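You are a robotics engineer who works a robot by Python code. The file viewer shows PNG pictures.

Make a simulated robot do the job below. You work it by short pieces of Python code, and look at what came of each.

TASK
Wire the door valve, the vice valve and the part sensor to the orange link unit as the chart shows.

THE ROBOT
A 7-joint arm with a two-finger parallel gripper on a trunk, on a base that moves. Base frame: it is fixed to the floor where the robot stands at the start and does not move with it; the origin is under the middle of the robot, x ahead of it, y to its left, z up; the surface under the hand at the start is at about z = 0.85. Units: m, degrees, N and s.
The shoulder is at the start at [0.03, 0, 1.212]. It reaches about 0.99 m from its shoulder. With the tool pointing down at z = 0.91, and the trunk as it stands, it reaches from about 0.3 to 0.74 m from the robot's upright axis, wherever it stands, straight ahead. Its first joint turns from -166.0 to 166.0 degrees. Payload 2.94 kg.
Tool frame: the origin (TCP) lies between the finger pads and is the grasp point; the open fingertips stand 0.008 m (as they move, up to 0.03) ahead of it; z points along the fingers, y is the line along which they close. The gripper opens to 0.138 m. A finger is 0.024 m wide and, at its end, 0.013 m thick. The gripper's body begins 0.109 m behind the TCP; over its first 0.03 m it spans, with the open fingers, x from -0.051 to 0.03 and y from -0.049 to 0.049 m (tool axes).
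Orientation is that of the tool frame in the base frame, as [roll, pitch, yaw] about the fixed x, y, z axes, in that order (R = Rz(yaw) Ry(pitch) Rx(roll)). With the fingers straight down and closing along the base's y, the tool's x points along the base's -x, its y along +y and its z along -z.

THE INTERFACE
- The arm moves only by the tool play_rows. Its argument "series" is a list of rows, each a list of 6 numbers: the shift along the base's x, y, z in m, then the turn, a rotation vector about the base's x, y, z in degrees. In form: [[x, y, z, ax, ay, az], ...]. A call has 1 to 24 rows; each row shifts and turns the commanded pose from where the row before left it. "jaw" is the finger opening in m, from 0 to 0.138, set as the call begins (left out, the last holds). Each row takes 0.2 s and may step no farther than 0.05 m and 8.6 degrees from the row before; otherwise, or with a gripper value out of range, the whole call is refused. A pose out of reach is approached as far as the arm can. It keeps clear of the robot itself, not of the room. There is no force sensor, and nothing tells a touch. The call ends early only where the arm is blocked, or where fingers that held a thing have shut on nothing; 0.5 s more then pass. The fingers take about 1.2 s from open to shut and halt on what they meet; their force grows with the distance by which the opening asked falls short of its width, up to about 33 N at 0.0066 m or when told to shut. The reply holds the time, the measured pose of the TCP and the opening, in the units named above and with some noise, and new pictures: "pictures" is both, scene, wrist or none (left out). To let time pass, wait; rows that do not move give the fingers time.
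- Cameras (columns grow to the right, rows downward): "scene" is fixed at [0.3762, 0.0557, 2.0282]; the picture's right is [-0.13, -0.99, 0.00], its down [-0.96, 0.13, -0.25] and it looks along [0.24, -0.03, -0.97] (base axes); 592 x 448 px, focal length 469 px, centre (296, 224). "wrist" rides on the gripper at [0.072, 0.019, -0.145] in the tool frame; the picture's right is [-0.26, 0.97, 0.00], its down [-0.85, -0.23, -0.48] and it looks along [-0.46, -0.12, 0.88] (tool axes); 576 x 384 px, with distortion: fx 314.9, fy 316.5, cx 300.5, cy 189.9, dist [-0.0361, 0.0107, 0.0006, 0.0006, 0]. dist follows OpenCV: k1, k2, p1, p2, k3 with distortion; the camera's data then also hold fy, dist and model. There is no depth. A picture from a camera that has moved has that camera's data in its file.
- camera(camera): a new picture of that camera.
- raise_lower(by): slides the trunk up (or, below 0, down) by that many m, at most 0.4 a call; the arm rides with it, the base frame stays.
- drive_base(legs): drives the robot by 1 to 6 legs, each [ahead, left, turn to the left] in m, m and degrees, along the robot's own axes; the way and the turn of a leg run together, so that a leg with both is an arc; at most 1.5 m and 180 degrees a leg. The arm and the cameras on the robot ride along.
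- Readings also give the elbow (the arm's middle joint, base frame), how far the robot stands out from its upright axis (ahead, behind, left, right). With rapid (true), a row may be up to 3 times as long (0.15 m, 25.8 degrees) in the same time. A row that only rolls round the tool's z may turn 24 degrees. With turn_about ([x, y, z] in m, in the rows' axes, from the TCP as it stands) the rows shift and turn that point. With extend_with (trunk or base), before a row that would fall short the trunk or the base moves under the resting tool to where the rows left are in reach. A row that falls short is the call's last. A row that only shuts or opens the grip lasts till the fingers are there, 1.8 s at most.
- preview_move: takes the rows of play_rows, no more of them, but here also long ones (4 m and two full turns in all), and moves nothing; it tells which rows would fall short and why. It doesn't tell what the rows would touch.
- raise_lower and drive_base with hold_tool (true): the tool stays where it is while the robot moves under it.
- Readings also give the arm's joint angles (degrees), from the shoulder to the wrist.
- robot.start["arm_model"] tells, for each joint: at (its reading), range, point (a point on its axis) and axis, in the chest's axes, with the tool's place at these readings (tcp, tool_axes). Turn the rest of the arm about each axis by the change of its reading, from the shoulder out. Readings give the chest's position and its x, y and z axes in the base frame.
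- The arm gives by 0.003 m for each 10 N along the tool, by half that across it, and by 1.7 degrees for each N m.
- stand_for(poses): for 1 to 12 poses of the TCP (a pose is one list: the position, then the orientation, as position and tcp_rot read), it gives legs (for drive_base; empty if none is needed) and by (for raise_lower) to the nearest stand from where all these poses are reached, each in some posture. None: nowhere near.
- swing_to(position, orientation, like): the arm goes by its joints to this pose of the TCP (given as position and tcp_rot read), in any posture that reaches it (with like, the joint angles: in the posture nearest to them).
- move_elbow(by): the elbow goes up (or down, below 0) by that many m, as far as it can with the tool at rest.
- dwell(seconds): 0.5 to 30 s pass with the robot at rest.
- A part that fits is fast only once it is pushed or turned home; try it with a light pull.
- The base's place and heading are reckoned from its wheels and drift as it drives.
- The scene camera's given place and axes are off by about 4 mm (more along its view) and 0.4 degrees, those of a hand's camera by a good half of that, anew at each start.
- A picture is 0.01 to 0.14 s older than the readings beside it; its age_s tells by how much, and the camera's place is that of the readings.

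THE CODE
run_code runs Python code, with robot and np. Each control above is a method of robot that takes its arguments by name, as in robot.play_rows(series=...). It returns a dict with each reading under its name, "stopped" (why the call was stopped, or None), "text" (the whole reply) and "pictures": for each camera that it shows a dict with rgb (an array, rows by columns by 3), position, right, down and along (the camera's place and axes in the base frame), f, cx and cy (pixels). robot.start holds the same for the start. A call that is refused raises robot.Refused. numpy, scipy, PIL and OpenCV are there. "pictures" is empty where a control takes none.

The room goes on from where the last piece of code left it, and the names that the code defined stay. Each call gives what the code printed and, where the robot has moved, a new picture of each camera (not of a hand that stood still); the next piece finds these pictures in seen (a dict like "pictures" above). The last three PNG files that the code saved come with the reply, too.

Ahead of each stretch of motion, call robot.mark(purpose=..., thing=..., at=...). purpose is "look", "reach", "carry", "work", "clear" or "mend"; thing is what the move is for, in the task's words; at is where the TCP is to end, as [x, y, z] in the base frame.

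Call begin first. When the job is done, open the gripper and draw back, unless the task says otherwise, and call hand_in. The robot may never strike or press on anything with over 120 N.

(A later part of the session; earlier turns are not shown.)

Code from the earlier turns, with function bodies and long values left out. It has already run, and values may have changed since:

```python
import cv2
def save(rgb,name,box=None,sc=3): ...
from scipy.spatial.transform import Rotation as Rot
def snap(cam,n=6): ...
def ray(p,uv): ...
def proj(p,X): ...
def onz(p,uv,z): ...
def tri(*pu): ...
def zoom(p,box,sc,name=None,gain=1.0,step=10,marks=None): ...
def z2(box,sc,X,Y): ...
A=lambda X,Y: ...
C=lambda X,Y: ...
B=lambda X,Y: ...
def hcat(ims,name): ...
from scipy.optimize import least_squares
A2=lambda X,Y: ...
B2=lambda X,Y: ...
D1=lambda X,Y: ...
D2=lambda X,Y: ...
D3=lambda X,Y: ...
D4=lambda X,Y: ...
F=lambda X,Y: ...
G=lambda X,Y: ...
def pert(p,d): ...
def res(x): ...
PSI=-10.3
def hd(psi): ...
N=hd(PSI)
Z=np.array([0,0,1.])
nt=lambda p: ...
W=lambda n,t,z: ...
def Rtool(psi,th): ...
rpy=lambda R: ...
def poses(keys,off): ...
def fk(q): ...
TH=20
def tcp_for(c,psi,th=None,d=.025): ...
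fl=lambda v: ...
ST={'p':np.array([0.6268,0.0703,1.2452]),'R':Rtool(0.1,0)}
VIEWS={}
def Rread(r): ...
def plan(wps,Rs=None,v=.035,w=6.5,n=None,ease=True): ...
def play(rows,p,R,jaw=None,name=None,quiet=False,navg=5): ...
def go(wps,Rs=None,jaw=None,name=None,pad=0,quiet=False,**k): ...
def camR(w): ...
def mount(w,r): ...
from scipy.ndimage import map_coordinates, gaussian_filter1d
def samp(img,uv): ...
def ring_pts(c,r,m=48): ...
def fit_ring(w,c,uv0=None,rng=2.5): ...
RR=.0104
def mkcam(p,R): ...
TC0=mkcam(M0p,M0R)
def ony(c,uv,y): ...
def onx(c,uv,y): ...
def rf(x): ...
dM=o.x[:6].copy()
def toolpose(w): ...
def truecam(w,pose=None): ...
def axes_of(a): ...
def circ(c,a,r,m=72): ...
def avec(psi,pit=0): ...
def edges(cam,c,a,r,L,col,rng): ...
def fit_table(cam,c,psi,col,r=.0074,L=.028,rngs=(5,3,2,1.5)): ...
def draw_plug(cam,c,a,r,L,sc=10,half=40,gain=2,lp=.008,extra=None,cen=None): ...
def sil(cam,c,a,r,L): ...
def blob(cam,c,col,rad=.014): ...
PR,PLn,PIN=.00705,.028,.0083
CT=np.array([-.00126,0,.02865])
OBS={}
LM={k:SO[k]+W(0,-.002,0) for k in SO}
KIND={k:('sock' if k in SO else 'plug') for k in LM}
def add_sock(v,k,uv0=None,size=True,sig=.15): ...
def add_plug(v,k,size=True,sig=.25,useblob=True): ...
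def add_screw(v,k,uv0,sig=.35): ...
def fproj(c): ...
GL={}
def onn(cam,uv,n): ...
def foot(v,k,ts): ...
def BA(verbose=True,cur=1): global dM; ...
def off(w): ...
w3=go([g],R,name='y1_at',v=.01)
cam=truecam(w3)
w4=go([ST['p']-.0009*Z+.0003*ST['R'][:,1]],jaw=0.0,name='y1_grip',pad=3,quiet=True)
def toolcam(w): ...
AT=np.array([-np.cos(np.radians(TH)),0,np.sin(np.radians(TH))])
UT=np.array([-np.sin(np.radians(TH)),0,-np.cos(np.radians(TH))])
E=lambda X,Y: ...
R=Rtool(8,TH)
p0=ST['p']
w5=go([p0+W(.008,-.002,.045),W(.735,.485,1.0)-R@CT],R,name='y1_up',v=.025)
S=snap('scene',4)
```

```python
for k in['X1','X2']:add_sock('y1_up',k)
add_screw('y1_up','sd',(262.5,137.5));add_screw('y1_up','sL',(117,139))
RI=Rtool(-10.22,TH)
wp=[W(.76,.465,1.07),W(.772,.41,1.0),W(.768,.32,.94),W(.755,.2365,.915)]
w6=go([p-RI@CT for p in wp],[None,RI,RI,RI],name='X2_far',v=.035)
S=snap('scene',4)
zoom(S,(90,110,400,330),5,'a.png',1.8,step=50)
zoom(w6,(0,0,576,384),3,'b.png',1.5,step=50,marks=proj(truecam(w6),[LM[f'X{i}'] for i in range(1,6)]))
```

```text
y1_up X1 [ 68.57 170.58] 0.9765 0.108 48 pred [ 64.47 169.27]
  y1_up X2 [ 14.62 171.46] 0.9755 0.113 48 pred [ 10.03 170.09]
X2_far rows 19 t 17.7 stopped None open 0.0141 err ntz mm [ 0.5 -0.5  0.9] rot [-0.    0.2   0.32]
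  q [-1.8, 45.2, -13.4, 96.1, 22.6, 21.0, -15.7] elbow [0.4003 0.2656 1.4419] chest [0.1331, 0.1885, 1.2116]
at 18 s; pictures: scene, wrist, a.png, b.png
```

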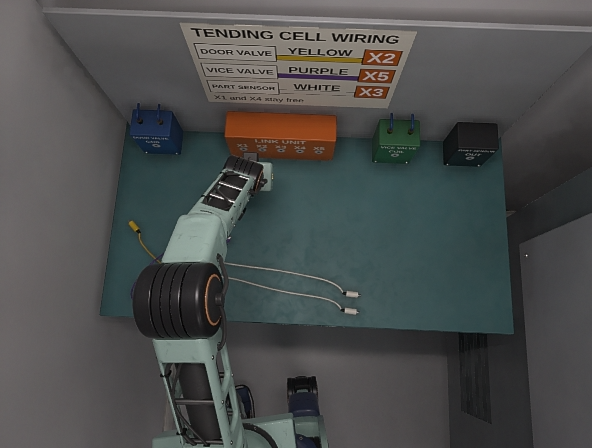

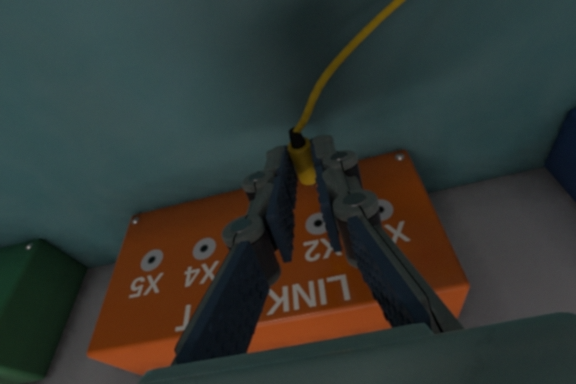

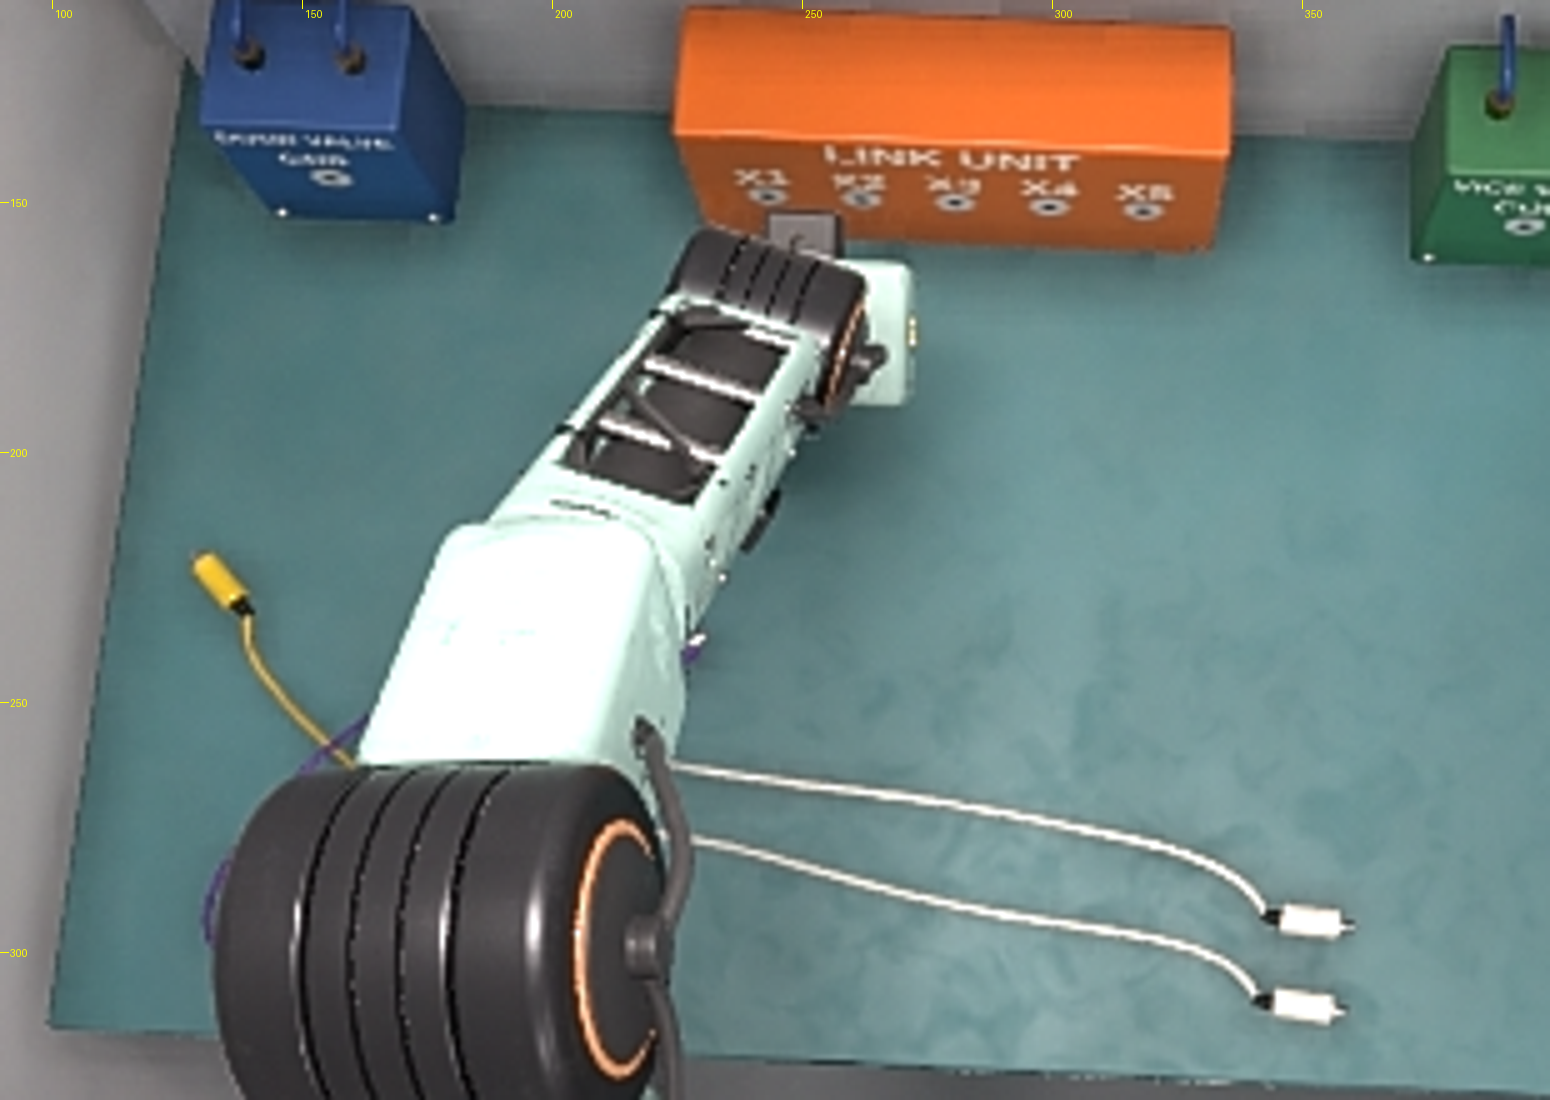

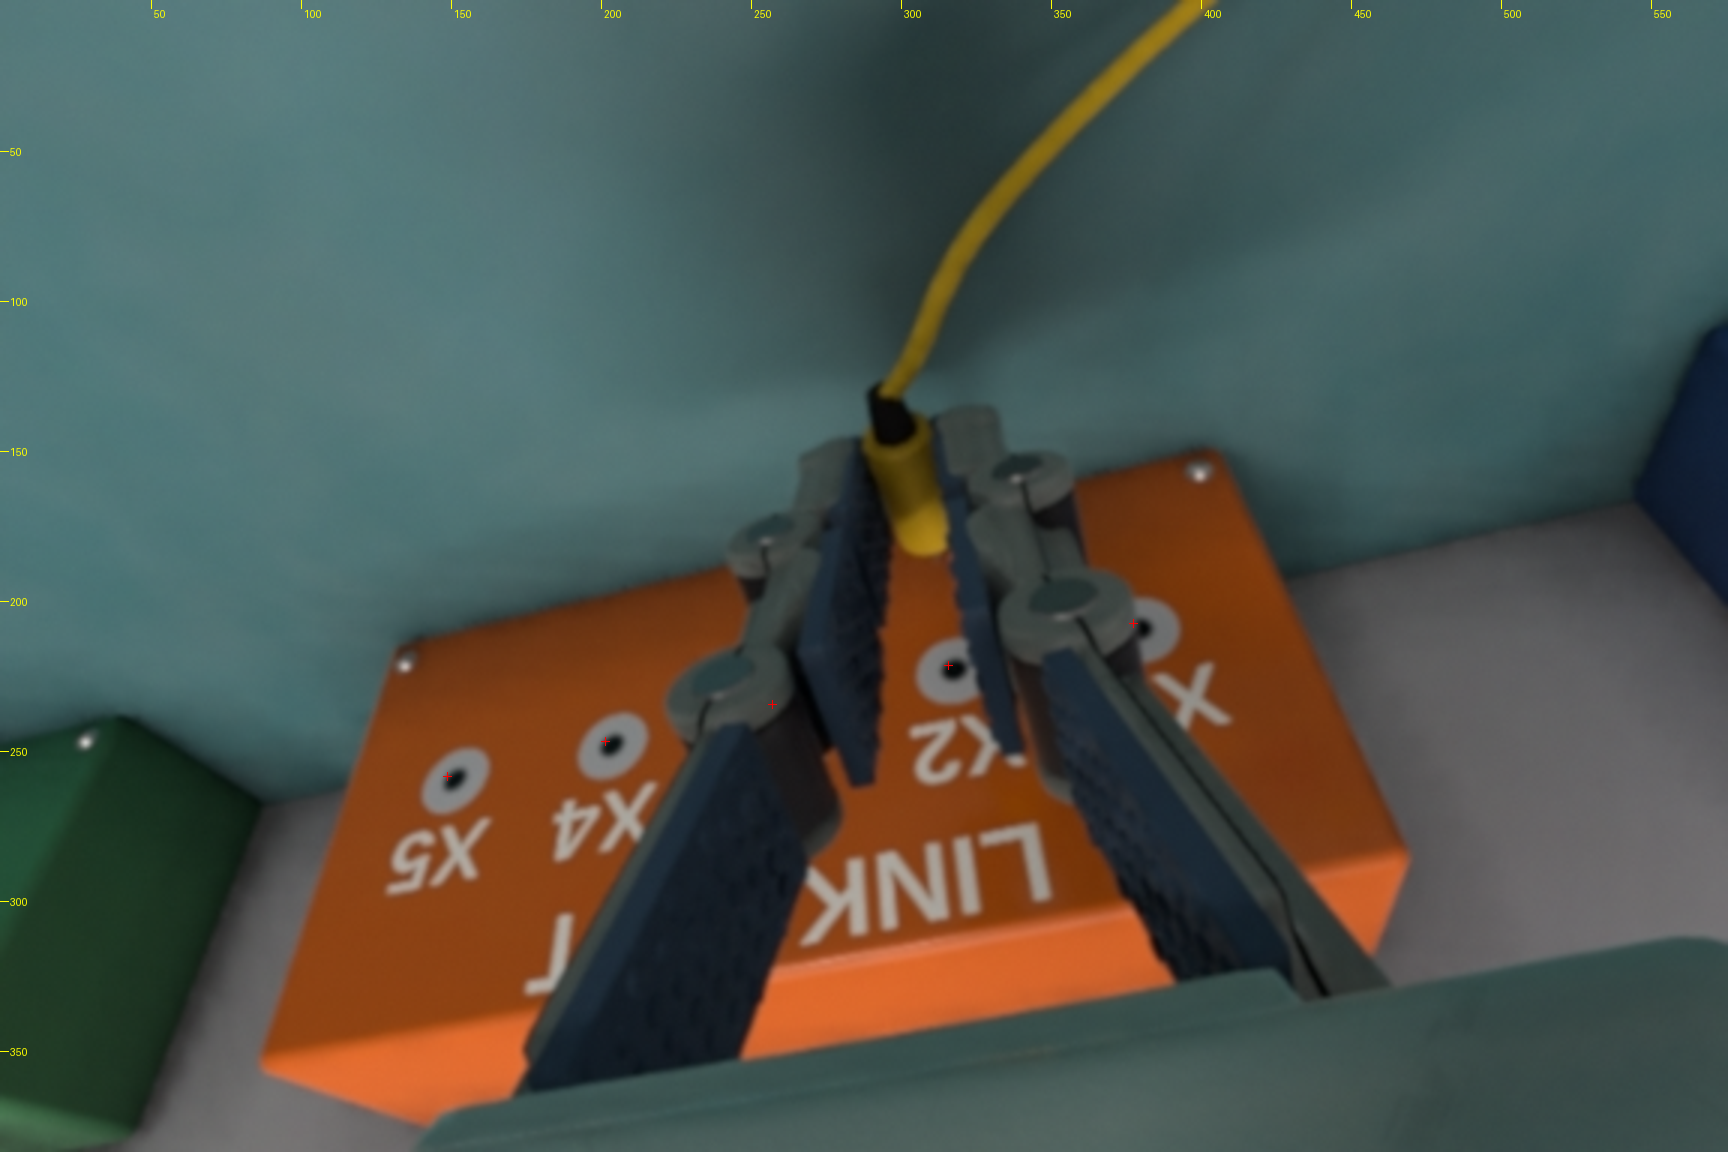

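```python
def polymask(polys,sc=3,dil=2):
    m=np.zeros((384,576),np.uint8)
    for P in polys:cv2.fillPoly(m,[np.round(np.array(P)/sc-.5).astype(np.int32)],1)
    return cv2.dilate(m,np.ones((2*dil+1,2*dil+1),np.uint8))>0
BODY=[(415,1152),(460,1105),(1275,968),(1305,998),(1685,935),(1728,945),(1728,1152)]
MASKC=polymask([[(860,435),(800,455),(793,515),(745,525),(727,560),(750,600),(742,648),(690,665),(665,705),(688,750),(522,1045),(515,1095),(742,1060),(810,850),(842,815),(830,750),(852,788),(874,785),(890,620),(893,535),(912,555),(948,555),(955,610),(1002,753),(1025,750),(1035,760),(1072,800),(1180,985),(1395,992),(1145,680),(1135,595),(1085,565),(1072,470),(1050,450),(1005,450),(997,408),(930,410),(890,380),(865,390)],BODY])
MASKO=polymask([[(825,443),(765,462),(750,520),(700,535),(685,565),(710,605),(700,645),(640,665),(612,710),(640,760),(502,1045),(495,1100),(710,1065),(762,870),(790,825),(780,760),(802,793),(823,790),(859,545)],[(967,407),(1055,740),(1078,737),(1095,760),(1125,785),(1215,975),(1420,990),(1205,675),(1193,570),(1130,548),(1115,450),(1090,437),(1047,437),(1035,395)],BODY])
def fit_ring(w,c,uv0=None,rng=2.5,mask=None):
    c0=proj(w,c)[0];E=proj(w,ring_pts(c,RR,64))-c0
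    tg=np.roll(E,-1,0)-np.roll(E,1,0);nn=np.c_[tg[:,1],-tg[:,0]];nn/=np.linalg.norm(nn,axis=1)[:,None];nn*=np.sign((nn*E).sum(1))[:,None]
    img=w['rgb'];mn=img.min(2);big=np.linalg.norm(E,axis=1).max()>9
    free=lambda P:np.ones(len(P),bool) if mask is None else ~mask[np.clip(np.round(P[:,1]).astype(int),0,383),np.clip(np.round(P[:,0]).astype(int),0,575)]
    if uv0 is None:
        best=(-1e9,c0)
        for du in np.arange(-6,6.1,.5):
            for dv in np.arange(-6,6.1,.5):
                q=c0+[du,dv];fr=free(q+E)
                if fr.sum()<12:continue
                f=lambda s:map_coordinates(mn,(q+s*E[fr]).T[::-1],order=1).mean()
                sc=f(.5)+f(.85)-f(1.15)-f(.15)
                if sc>best[0]:best=(sc,q)
        uv0=best[1]
    Ei=proj(w,ring_pts(c,RR*.31,64))-c0
    x=np.r_[uv0,1.,1.]
    def srch(P,sg,rng):
        s=np.arange(-rng,rng+.01,.1);pr=samp(img,P[:,None]+s[None,:,None]*nn[:,None])@[.299,.587,.114]
        g=sg*np.gradient(gaussian_filter1d(pr,3,axis=1),axis=1);i=g.argmax(1);gm=g.max(1);fr=free(P)
        return P+s[i][:,None]*nn,(i>1)&(i<len(s)-2)&(gm>.45*np.median(gm[fr] if fr.any() else gm))&fr
    for it in range(4):
        Q,ok=srch(x[:2]+x[2]*E,-1,rng);Qi,oki=srch(x[:2]+x[3]*Ei,1,1.8)
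        if not big:oki&=False
        o=least_squares(lambda x:np.r_[(((x[:2]+x[2]*E)-Q)*nn).sum(1)[ok],(((x[:2]+x[3]*Ei)-Qi)*nn).sum(1)[oki],(x[3]-x[2])*3],x,loss='cauchy',f_scale=.2);x=o.x
    return x[:2],x[2],float(np.median(abs(o.fun))),(int(ok.sum()),int(oki.sum()),round(x[3],3))
RR=.0102
def add_sock(v,k,uv0=None,size=True,sig=.15):
    w=VIEWS[v];cam=truecam(w);D=np.linalg.norm(LM[k]-cam['position']);px=RR*315/D;op=w['r']['opening']
    uv,sc,rs,n=fit_ring(cam,LM[k],uv0,rng=1.5 if px<8 else 2.5,mask=MASKC if op<.018 else MASKO if op<.03 else None)
    if n[0]<40:sig*=2
    OBS[v,k]=(uv,sig,RR*sc/D if(size and px>9 and n[0]>40) else None,.07/px);print(' ',v,k,uv.round(2),round(sc,4),round(rs,3),n,'pred',proj(cam,LM[k])[0].round(2))
for k in['X1','X2','X4','X5']:add_sock('X2_far',k)
for v in['y1_hi','y1_lo','y1_at','y1_grip']:add_sock(v,'door')
for k,u in[('sL',G(1200,470)),('sR',G(406,661)),('sv1',G(86,740))]:add_screw('X2_far',k,u,sig=.5)
BA(['y1','y2','door','X2'])
for v in['y1_at','y1_grip']:
    p,R=VIEWS[v]['pose'];print(v,R.T@(LM['y1']-p),np.degrees(np.arcsin((R@AT)[2])))
for v in VIEWS:
    if VIEWS[v]['cp'] is not None:print(v,[nt(a) for a in off(VIEWS[v])])
hcat([draw_plug(toolcam(w6),CT,AT,PR,PLn,gain=2),zoom(w6,(280,190,360,270),10,None,1.6)],'a.png')
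```

```text
X2_far X1 [378.71 209.38] 1.0143 0.058 (28, 14, np.float64(1.021)) pred [377.24 207.43]
  X2_far X2 [317.63 222.87] 0.9999 0.068 (38, 60, np.float64(0.91)) pred [315.61 221.23]
  X2_far X4 [203.6  248.01] 0.9968 0.091 (64, 64, np.float64(0.929)) pred [201.19 246.81]
  X2_far X5 [151.25 259.47] 0.9984 0.098 (64, 64, np.float64(0.927)) pred [148.61 258.36]
  y1_hi door [188.56 246.72] 1.0062 0.1 (64, 64, np.float64(0.892)) pred [188.49 246.74]
  y1_lo door [173.61 314.06] 1.0005 0.095 (41, 64, np.float64(0.95)) pred [173.45 314.05]
  y1_at door [171.   341.42] 0.9979 0.016 (28, 2, np.float64(0.946)) pred [170.85 341.51]
  y1_grip door [171.3  339.35] 0.9947 0.012 (40, 55, np.float64(0.949)) pred [169.4  340.51]
BA cost 63.3 dof 189 mount [-0.51 -1.22  2.42] [ 0.06 -0.24 -0.01] tip 0.0296 sizes [10.28  7.17  7.05  7.05]
 zsock,zplug,zscrew [0.9097 0.8565 0.8619] sd [0.0006 0.0011 0.0008] yaw -10.11 n 0.8275 cmd off [ 0.45  0.45 -0.02] [-0.08  0.12  0.08]
  outlier ('v1', 'sL') [-0.04  0.9 ] 
   X2 [0.8267 0.2308 0.9096] [0.0006 0.0003 0.0007]
   door [0.8259 0.5028 0.9098] [0.0008 0.0003 0.0006]
   y1 [0.6519 0.5253 0.8564] [0.0008 0.0005 0.0011]
   y2 [0.6239 0.5519 0.8564] [0.0007 0.0006 0.0011]
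y1_at [-0.0023  0.0004  0.0312] -0.21586019059035633
y1_grip [-0.0021  0.0007  0.0311] 0.17619180054013406
v1 [array([0.0004, 0.0001, 0.    ]), array([-0.0533, -0.0089,  0.1196])]
y1_hi [array([ 0.0007,  0.0003, -0.0008]), array([-0.1557,  0.1554, -0.0278])]
y1_lo [array([ 0.0004,  0.0009, -0.    ]), array([-0.1233,  0.145 ,  0.1168])]
y1_at [array([ 0.0009,  0.0006, -0.    ]), array([-0.1458,  0.1599,  0.0524])]
y1_grip [array([0.0013, 0.0003, 0.0007]), array([-0.0942, -0.3533,  0.1244])]
y1_up [array([0.0001, 0.0009, 0.0001]), array([0.0788, 0.0958, 0.102 ])]
X2_far [array([ 0.0002, -0.    ,  0.0005]), array([-0.0598,  0.185 ,  0.1625])]
at 18 s; pictures: a.png
```

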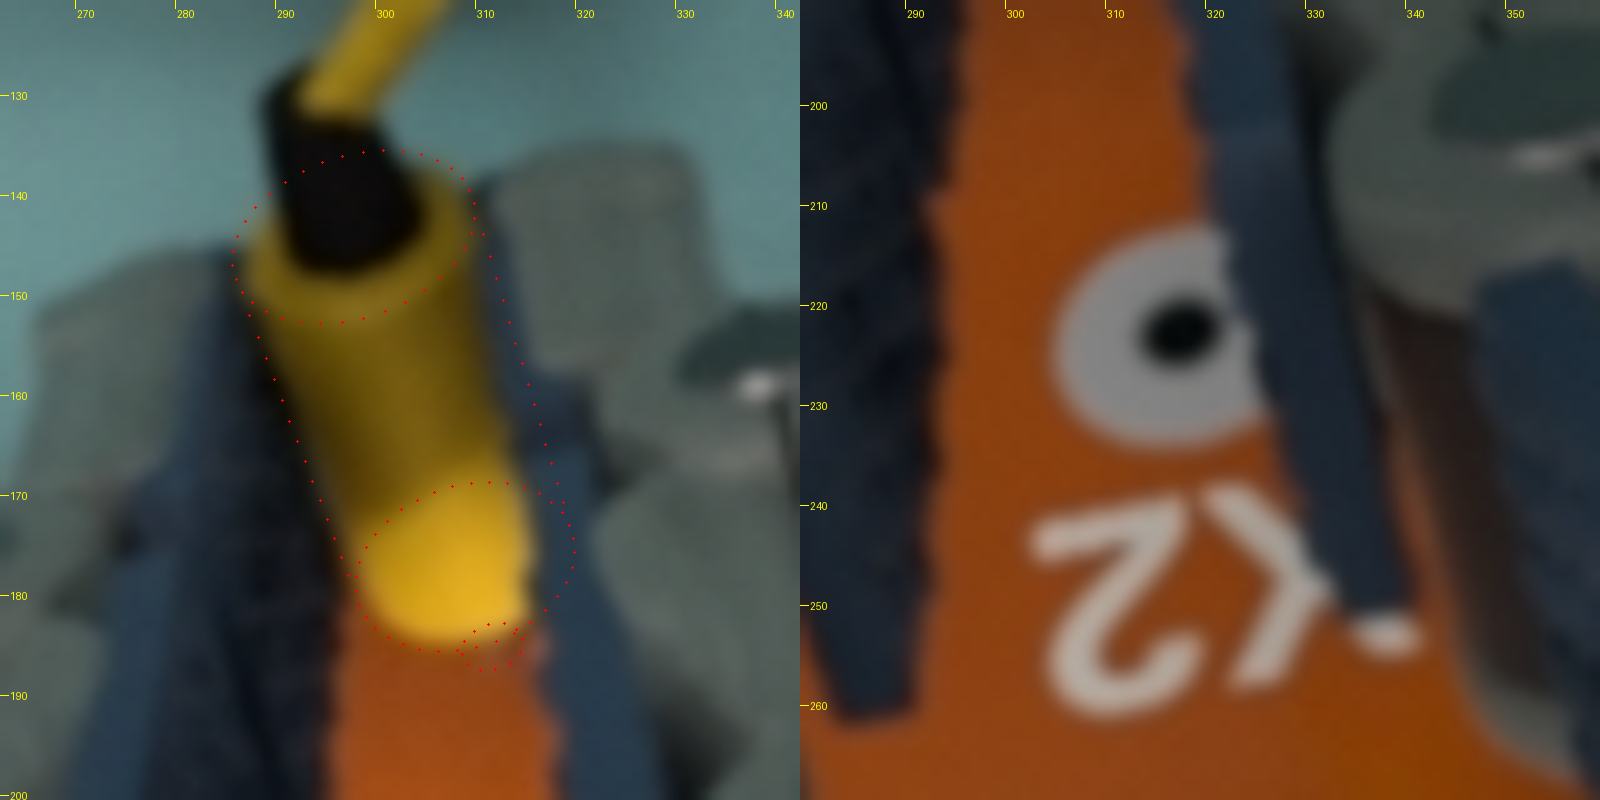

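```python
def line_obs(v,n,z,ts,feat,rng=.012):
    w=VIEWS[v];cam=truecam(w);op=w['r']['opening'];mask=MASKC if op<.018 else MASKO if op<.03 else None
    zs=np.arange(-rng,rng,.0001);prs=[];tt=[]
    for t in ts:
        U=proj(cam,W(n,t,z)+np.outer(zs,Z))
        if U.min()<3 or U[:,0].max()>572 or U[:,1].max()>380:continue
        if mask is not None and mask[U[:,1].round().astype(int),U[:,0].round().astype(int)].any():continue
        prs.append(samp(cam['rgb'],U));tt.append(t)
    if len(prs)<4:return None
    pr=np.mean(prs,0);g=np.abs(np.gradient(gaussian_filter1d(feat(pr),6)));i=g[15:-15].argmax()+15
    c=nt(cam['position']);return c[0],c[2],n,z+zs[i],np.mean(tt)
fb=lambda p:(p[:,0]-p[:,1])/(p.sum(1)+1)
rows=[]
for v,ts in[('v0',np.linspace(-.04,.0,20)),('v1',np.linspace(.37,.44,20)),('v1',np.linspace(-.04,.01,20)),('y1_hi',np.linspace(.36,.45,20)),('y1_lo',np.linspace(.38,.45,20)),('y1_at',np.linspace(.38,.45,20)),('y1_grip',np.linspace(.38,.45,20)),('y1_up',np.linspace(.35,.43,20)),('X2_far',np.linspace(.37,.44,20)),('X2_far',np.linspace(-.05,-.02,20))]:
    o=line_obs(v,.897,.85,ts,fb)
    if o:rows.append(o);print(v,np.round(o,4),round(np.degrees(np.arctan2(o[1]-o[3],o[2]-o[0])),1))
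rows=np.array(rows);sl=(rows[:,3]-rows[:,1])/(rows[:,2]-rows[:,0]);wt=1/np.hypot(rows[:,3]-rows[:,1],rows[:,2]-rows[:,0])/np.hypot(1,sl)
print('back',np.linalg.lstsq(np.c_[np.ones(len(sl)),-sl]*wt[:,None],rows[:,3]*wt,rcond=None)[0])
for v,ts,f in[('v0',np.linspace(.08,.28,30),fb),('v1',np.linspace(.08,.28,30),fb),('y1_up',np.linspace(.22,.29,30),fb),('X2_far',np.linspace(.07,.3,60),fb)]+[(v,np.linspace(.475,.53,20),lambda p:(p[:,2]-p[:,1])/(p.sum(1)+1)) for v in['y1_hi','y1_lo','y1_at','y1_grip']]:
    o=line_obs(v,LM['X2']@N if f is fb else LM['door']@N,.852,ts,f,.007)
    if o:print('foot',v,np.round(o,4),round(np.degrees(np.arctan2(o[1]-o[3],o[2]-o[0])),1))
hcat([zoom(w6,(375,135,425,185),14,None,2.5),zoom(w6,(440,260,490,310),14,None,1.6)],'a.png')
hcat([zoom(w4,(110,255,160,305),14,None,2.5),zoom(w6,(526,135,576,185),14,None,3)],'b.png')
```

```text
v0 [ 0.4325  1.3891  0.897   0.8499 -0.02  ] 49.3
v1 [0.5306 1.3894 0.897  0.8498 0.405 ] 55.8
v1 [ 0.5306  1.3894  0.897   0.8524 -0.015 ] 55.7
y1_hi [0.5421 1.0898 0.897  0.8513 0.405 ] 33.9
y1_lo [0.5502 1.018  0.897  0.8515 0.415 ] 25.6
y1_at [0.5501 0.9964 0.897  0.8516 0.415 ] 22.7
y1_grip [0.5494 0.9954 0.897  0.8516 0.415 ] 22.5
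y1_up [0.6084 1.1376 0.897  0.8508 0.39  ] 44.8
X2_far [0.6275 1.0533 0.897  0.8513 0.405 ] 36.9
X2_far [ 0.6275  1.0533  0.897   0.8518 -0.035 ] 36.8
back [ 0.852  -0.0009]
foot v0 [0.4325 1.3891 0.8267 0.8533 0.18  ] 53.7
foot v1 [0.5306 1.3894 0.8267 0.8561 0.18  ] 61.0
foot y1_up [0.6084 1.1376 0.8267 0.8532 0.255 ] 52.5
foot X2_far [0.6275 1.0533 0.8267 0.8533 0.1504] 45.1
foot y1_hi [0.5421 1.0898 0.8259 0.8535 0.5025] 39.8
foot y1_lo [0.5502 1.018  0.8259 0.8527 0.4982] 30.9
foot y1_at [0.5501 0.9964 0.8259 0.8525 0.4938] 27.6
foot y1_grip [0.5494 0.9954 0.8259 0.8524 0.4996] 27.3
at 18 s; pictures: a.png, b.png
```

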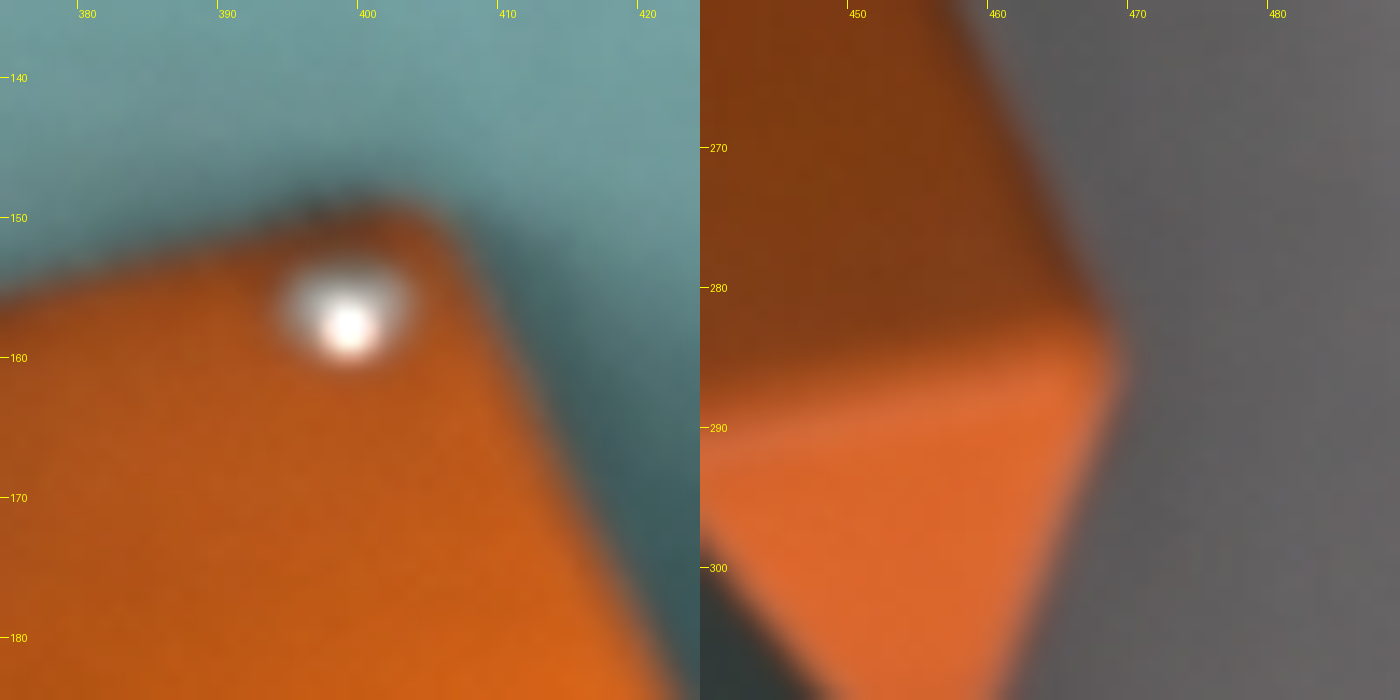

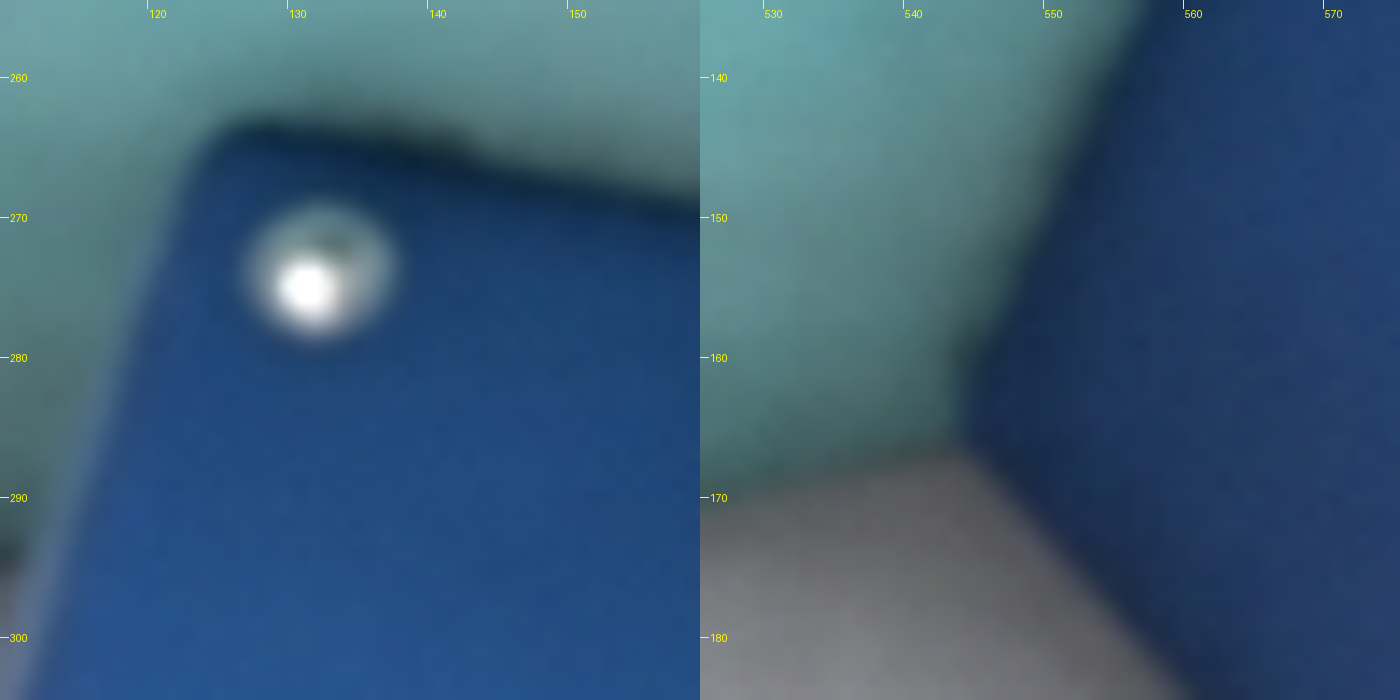

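```python
import types
_c=BA.__code__
for vk in list(OBS):
    if KIND[vk[1]]=='plug':
        o=OBS[vk];OBS[vk]=(o[0],.9 if vk[0][0]=='v' else .5,None,None)
BA(['y1','y2','door','X2'])
def hand_h(v,dz=.0512):
    p,R=VIEWS[v]['pose'];c=R.T@(np.r_[(p+R@CT)[:2],GL['g'][0]-dz]-p);return c@UT
print(hand_h('y1_at'),hand_h('y1_grip'),CT@UT)
def tip_from(uv,h):
    o,d=ray(pert(TC0,dM),uv);return o+d*(h-o@UT)/(d@UT),d
HAND={'uv':(312.7,185.2),'h':(hand_h('y1_at')+hand_h('y1_grip'))/2}
def rel(v,k):
    tip,d=tip_from(HAND['uv'],HAND['h']);p,R=VIEWS[v]['pose'];e=p+R@tip-LM[k];a=R@AT
    print(v,'tip-socket ntz mm',(nt(e)*1e3).round(2),'yaw',round(np.degrees(np.arctan2(a[1],a[0])),2),'pitch',round(np.degrees(np.arcsin(a[2])),2),'ray',nt(R@d));return e,R@d
print(tip_from(HAND['uv'],HAND['h'])[0]-AT*(PLn/2+PIN))
e,d=rel('X2_far','X2')
RI=Rtool(-10.45,TH+.15)
tip=tip_from(HAND['uv'],HAND['h'])[0]
tg=ST['p']-e-.007*d+(ST['R']-RI)@tip
w7=go([tg],RI,name='X2_pre',v=.015,quiet=True)
zoom(w7,(100,100,500,384),4,'a.png',1.6,step=50,marks=proj(truecam(w7),[LM[f'X{i}'] for i in range(1,6)]+[LM['sL'],LM['sR']]))
```

```text
BA cost 54.5 dof 183 mount [-0.42 -1.25  2.35] [ 0.04 -0.26  0.  ] tip 0.0296 sizes [10.29  7.05  7.05  7.05]
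 zsock,zplug,zscrew [0.9096 0.8573 0.8617] sd [0.0007 0.0012 0.0008] yaw -10.17 n 0.8274 cmd off [ 0.41  0.46 -0.  ] [-0.07  0.11  0.08]
   X2 [0.8269 0.2308 0.9096] [0.0006 0.0004 0.0007]
   door [0.8263 0.5028 0.9097] [0.0008 0.0003 0.0006]
   y1 [0.6513 0.5249 0.8572] [0.0009 0.0005 0.0012]
   y2 [0.6236 0.5514 0.8572] [0.0008 0.0007 0.0012]
-0.026563575548439085 -0.026450394771204186 -0.026491248204925932
[-0.0012  0.0006  0.0286]
X2_far tip-socket ntz mm [-49.52   6.38   5.8 ] yaw -10.06 pitch -0.18 ray [ 0.7336 -0.0809 -0.6748]
X2_pre rows 5 t 19.0 stopped None open 0.0141 err ntz mm [ 1.2 -0.   1.6] rot [-0.19  0.15 -0.22]
at 19 s; pictures: scene, wrist, a.png
```

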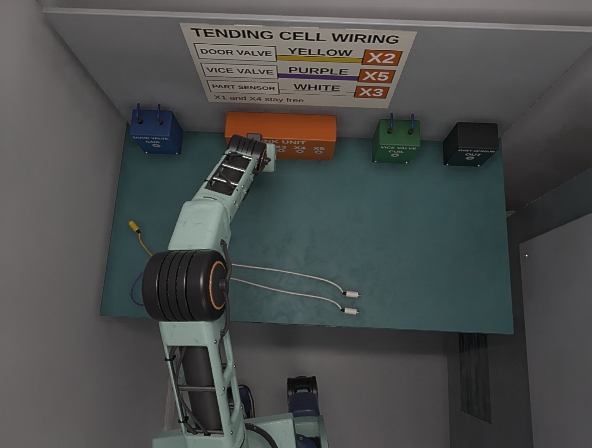

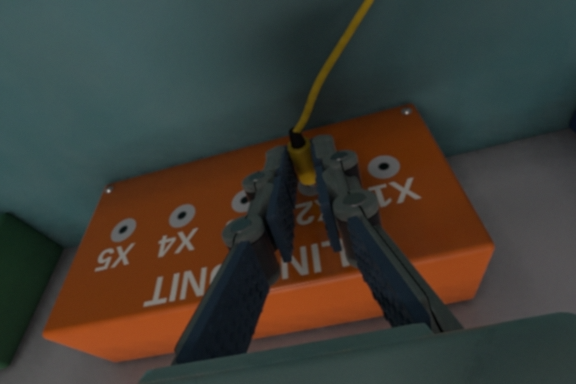

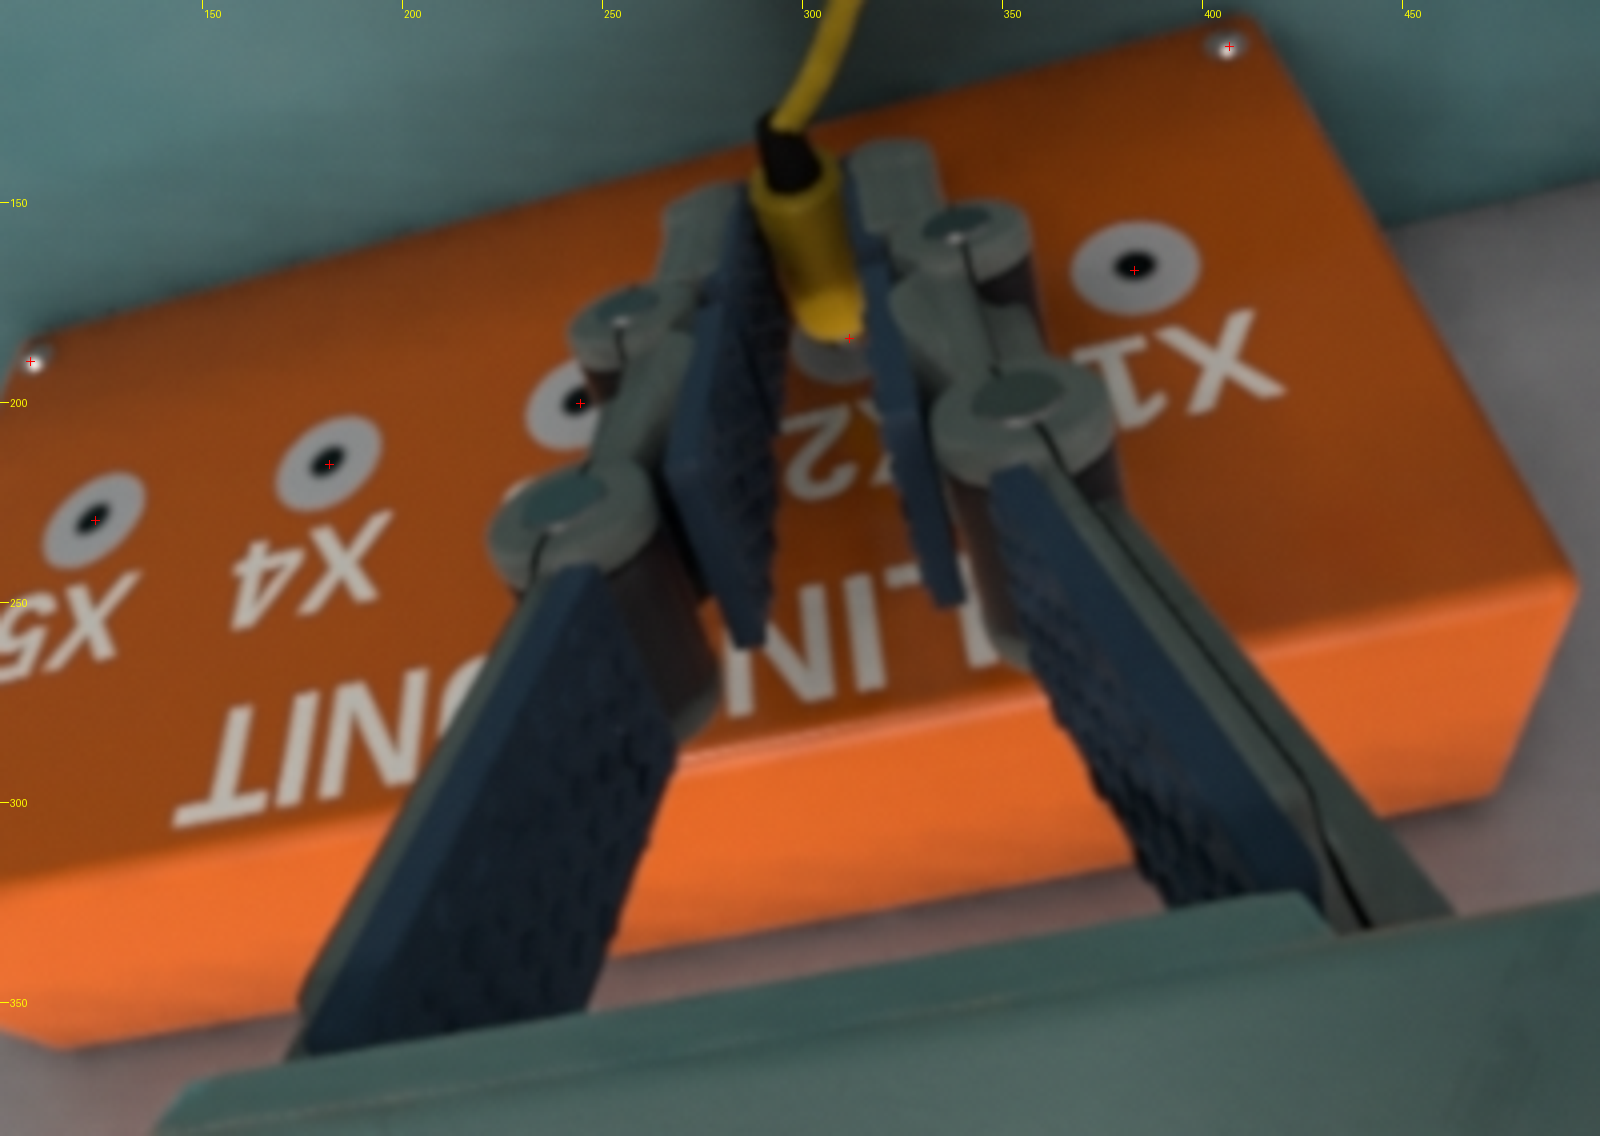

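```python
def auto_obs(v,socks,screws=()):
    for k in socks:add_sock(v,k)
    cam=truecam(VIEWS[v]);sh=np.mean([OBS[v,k][0]-proj(cam,LM[k])[0] for k in socks],0) if socks else 0
    for k in screws:add_screw(v,k,proj(cam,LM[k])[0]+sh,sig=.5)
auto_obs('X2_pre',['X1','X3','X4','X5'],['sL','sR'])
BA(['door','X2'])
HAND['h']=(hand_h('y1_at')+hand_h('y1_grip'))/2
rel('X2_far','X2');e,d=rel('X2_pre','X2');print([nt(a) for a in off(w7)],[nt(a) for a in off(w6)])
tip=tip_from(HAND['uv'],HAND['h'])[0];p,R=w7['pose']
draw_plug(toolcam(w7),tip-AT*(PLn/2+PIN),AT,PR,PLn,gain=2.2,sc=16,half=32,lp=PIN,cen=(305,170),extra=(np.r_[ring_pts(LM['X2'],RR),ring_pts(LM['X2'],.003,16)]-p)@R).save('a.png')
```

```text
X2_pre X1 [383.24 166.09] 1.0033 0.101 (64, 64, np.float64(0.944)) pred [383.  167.1]
  X2_pre X3 [244.43 199.71] 0.9831 0.1 (30, 37, np.float64(0.919)) pred [244.61 200.46]
  X2_pre X4 [181.53 215.  ] 1.0007 0.1 (64, 64, np.float64(0.94)) pred [181.81 215.59]
  X2_pre X5 [122.89 229.28] 1.0059 0.102 (64, 64, np.float64(0.936)) pred [123.29 229.71]
BA cost 66.9 dof 210 mount [-0.56 -1.28  2.23] [ 0.02 -0.21  0.02] tip 0.0297 sizes [10.25  7.05  7.05  7.05]
 zsock,zplug,zscrew [0.9096 0.8574 0.8617] sd [0.0006 0.0011 0.0007] yaw -10.22 n 0.8268 cmd off [0.51 0.42 0.18] [-0.09  0.12  0.04]
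  outlier ('v1', 'sL') [-0.14  0.88] 
   X2 [0.8265 0.2307 0.9096] [0.0006 0.0003 0.0006]
   door [0.8261 0.5027 0.9097] [0.0008 0.0003 0.0006]
X2_far tip-socket ntz mm [-49.24   6.34   5.69] yaw -10.11 pitch -0.2 ray [ 0.7326 -0.0814 -0.6758]
X2_pre tip-socket ntz mm [-3.96  0.84  5.42] yaw -10.53 pitch 0.05 ray [ 0.735  -0.0883 -0.6723]
[array([0.0009, 0.0004, 0.0012]), array([-0.1884,  0.0978, -0.0762])] [array([ 0.0001, -0.0001,  0.0005]), array([-0.0625,  0.2036,  0.1144])]
at 19 s; pictures: a.png
```

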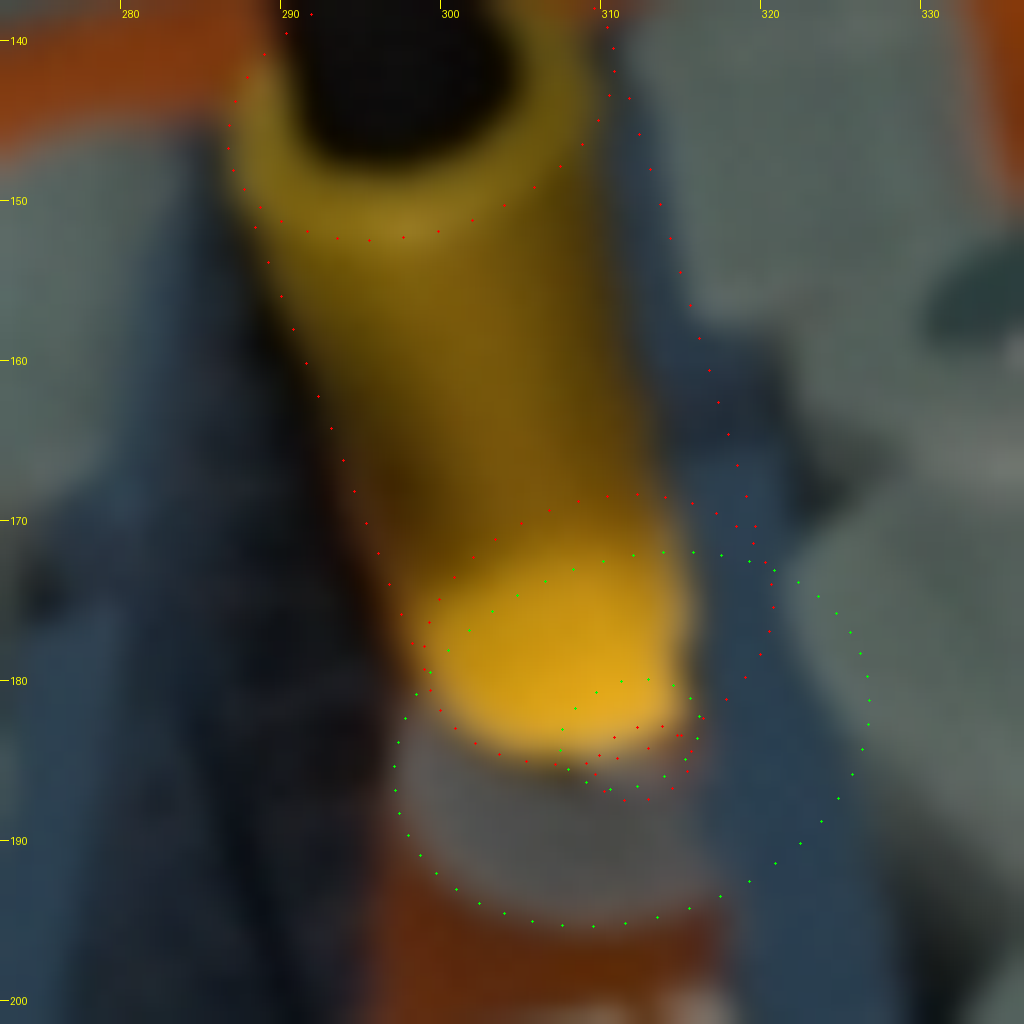

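```python
robot.mark(purpose='work',thing='yellow cable plug into X2',at=fl(ST['p']-e+PIN*N))
base=ST['p']-e;mm=lambda n,t,z:W(n,t,z)/1000
def path(pts,name,R=None,jaw=None,contact=True,pad=0):
    P=np.array([ST['p']]+list(pts));rows=np.c_[np.diff(P,axis=0),np.zeros((len(pts),3))]
    if R is not None:rows[0,3:]=Rot.from_matrix(R@ST['R'].T).as_rotvec(degrees=True)
    if pad:rows=np.r_[rows,np.zeros((pad,6))]
    w=play(rows,P[-1],ST['R'] if R is None else R,jaw,name,quiet=True);w['contact']=contact;return w
def local(v,socks,screws=()):
    """pose of one view against the fixed landmarks"""
    import io,contextlib
    w=VIEWS[v]
    with contextlib.redirect_stdout(io.StringIO()):auto_obs(v,socks,screws)
    ks=list(socks)+list(screws);ob=[OBS.pop((v,k)) for k in ks];w['obs']=dict(zip(ks,ob));X=np.array([LM[k] for k in ks])
    pc,Rc=toolpose(w);er=Rot.from_matrix(Rread(w['r'])@Rc.T).as_rotvec();c=pert(TC0,dM);cb=GL['cb']
    def f(x):
        p=pc+x[:3];R=Rot.from_rotvec(x[3:]).as_matrix()@Rc;cc=(X-p-R@c['position'])@(R@camR(c))
        return np.r_[((fproj(cc)-[o[0] for o in ob])/np.array([o[1] for o in ob])[:,None]).ravel(),[(GL['sz'][0]/np.linalg.norm(q)/o[2]-1)/o[3] for q,o in zip(cc,ob) if o[2]],(x[:3]-R@cb[:3])/.0006,(x[3:]-R@cb[3:])/np.radians(.1),(p-w['r']['position'])/.0006,(x[3:]-er)/np.radians(.1)]
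    o=least_squares(f,np.zeros(6),x_scale=.001,loss='soft_l1',f_scale=2);x=o.x;w['pose']=(pc+x[:3],Rot.from_rotvec(x[3:]).as_matrix()@Rc)
    a,b=off(w);print('  cost',round(o.cost,1),'off mm',(nt(a)*1e3).round(2),'deg',nt(b).round(2))
def show(v,k,name='a.png',gain=2.2):
    w=VIEWS[v];tip=tip_from(HAND['uv'],HAND['h'])[0];p,R=w['pose']
    im=draw_plug(toolcam(w),tip-AT*(PLn/2+PIN),AT,PR,PLn,gain=gain,sc=10,half=40,lp=PIN,cen=(305,163),extra=(np.r_[ring_pts(LM[k],RR),ring_pts(LM[k],.003,16)]-p)@R)
    if name:im.save(name)
    return im
w8=path([base+mm(-2.8,.3,2.2),base+mm(-1.2,0,.5),base+mm(0,0,-.2),base+mm(1.5,0,-.2),base+mm(3,0,-.2)],'X2_in1')
local('X2_in1',['X1','X4','X5'],['sL','sR']);rel('X2_in1','X2');show('X2_in1','X2');
```

```text
X2_in1 rows 5 t 20.3 stopped None open 0.0141 err ntz mm [-2.4 -0.6  0.8] rot [-0.19  0.05 -0.22]
  cost 8.5 off mm [-2.06  0.62  1.9 ] deg [-0.19 -0.03 -0.14]
X2_in1 tip-socket ntz mm [0.1  0.19 0.54] yaw -10.59 pitch 0.18 ray [ 0.7364 -0.089  -0.6707]
at 20 s; pictures: scene, wrist, a.png
```

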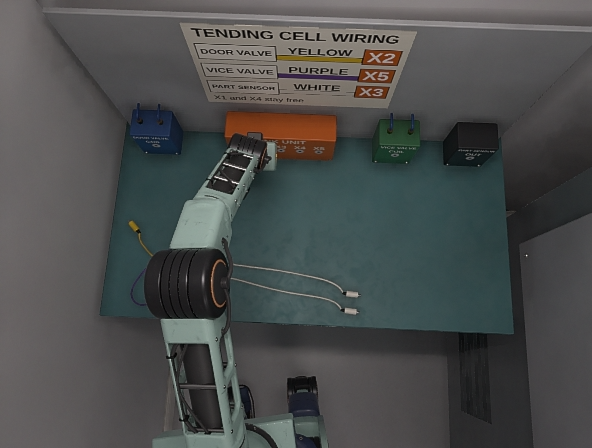

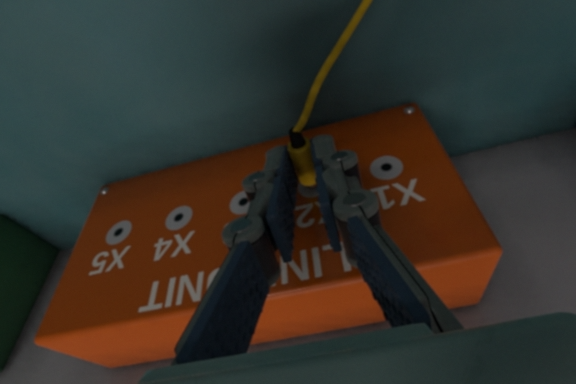

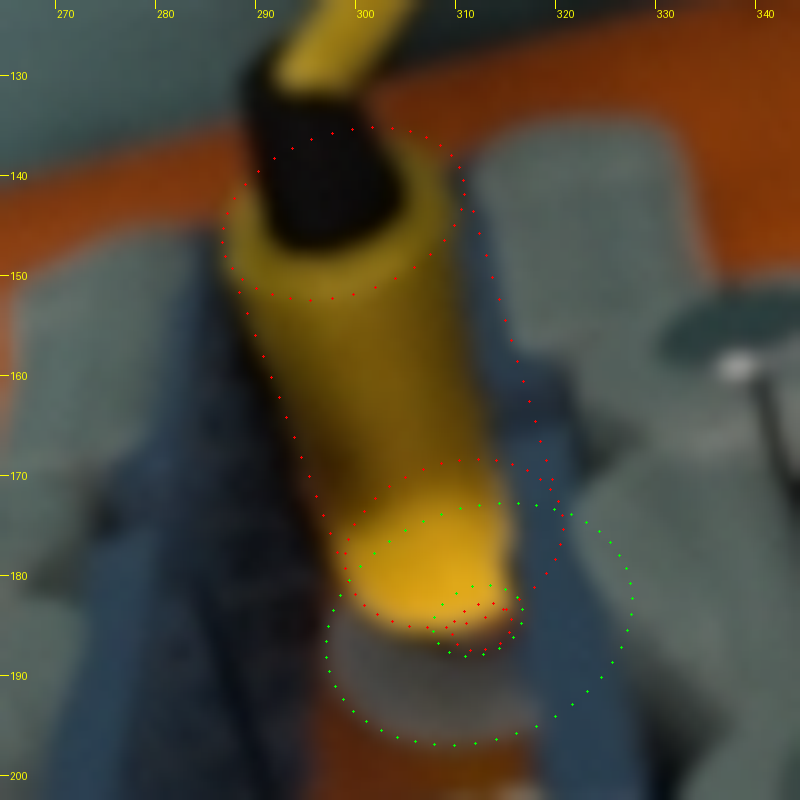

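```python
w8b=snap('wrist',20)
ims=[zoom(v,(292,172,324,202),16,None,2.6,step=5) for v in(w7,w8b)]+[zoom(w4,(292,172,324,202),16,None,2.6,step=5)]
hcat(ims,'a.png')
hcat([zoom(v,(282,122,314,158),16,None,4,step=5) for v in(w7,w8b,w6)],'b.png')
def shift(a,b,box,wts=(.5,.5,-.5)):
    x0,y0,x1,y1=box;yy,xx=np.mgrid[y0:y1,x0:x1];A=(a['rgb']@np.array(wts))[y0:y1,x0:x1];Bm=b['rgb']@np.array(wts)
    def f(s):
        v=map_coordinates(Bm,[yy+s[1],xx+s[0]],order=3);M=np.c_[v.ravel(),np.ones(v.size)];return M@np.linalg.lstsq(M,A.ravel(),rcond=None)[0]-A.ravel()
    return least_squares(f,[.01,.01],diff_step=None).x
print(shift(w7,w8b,(288,139,308,151)),shift(w7,w8b,(298,179,311,189)),shift(w7,w8b,(330,152,345,165),(.3,.4,.3)),shift(w7,w8b,(248,172,262,186),(.3,.4,.3)))
```

```text
[-0.08   -0.2396] [-0.097  0.895] [ 0.0386 -0.0229] [ 0.0078 -0.0451]
at 20 s; pictures: a.png, b.png
```

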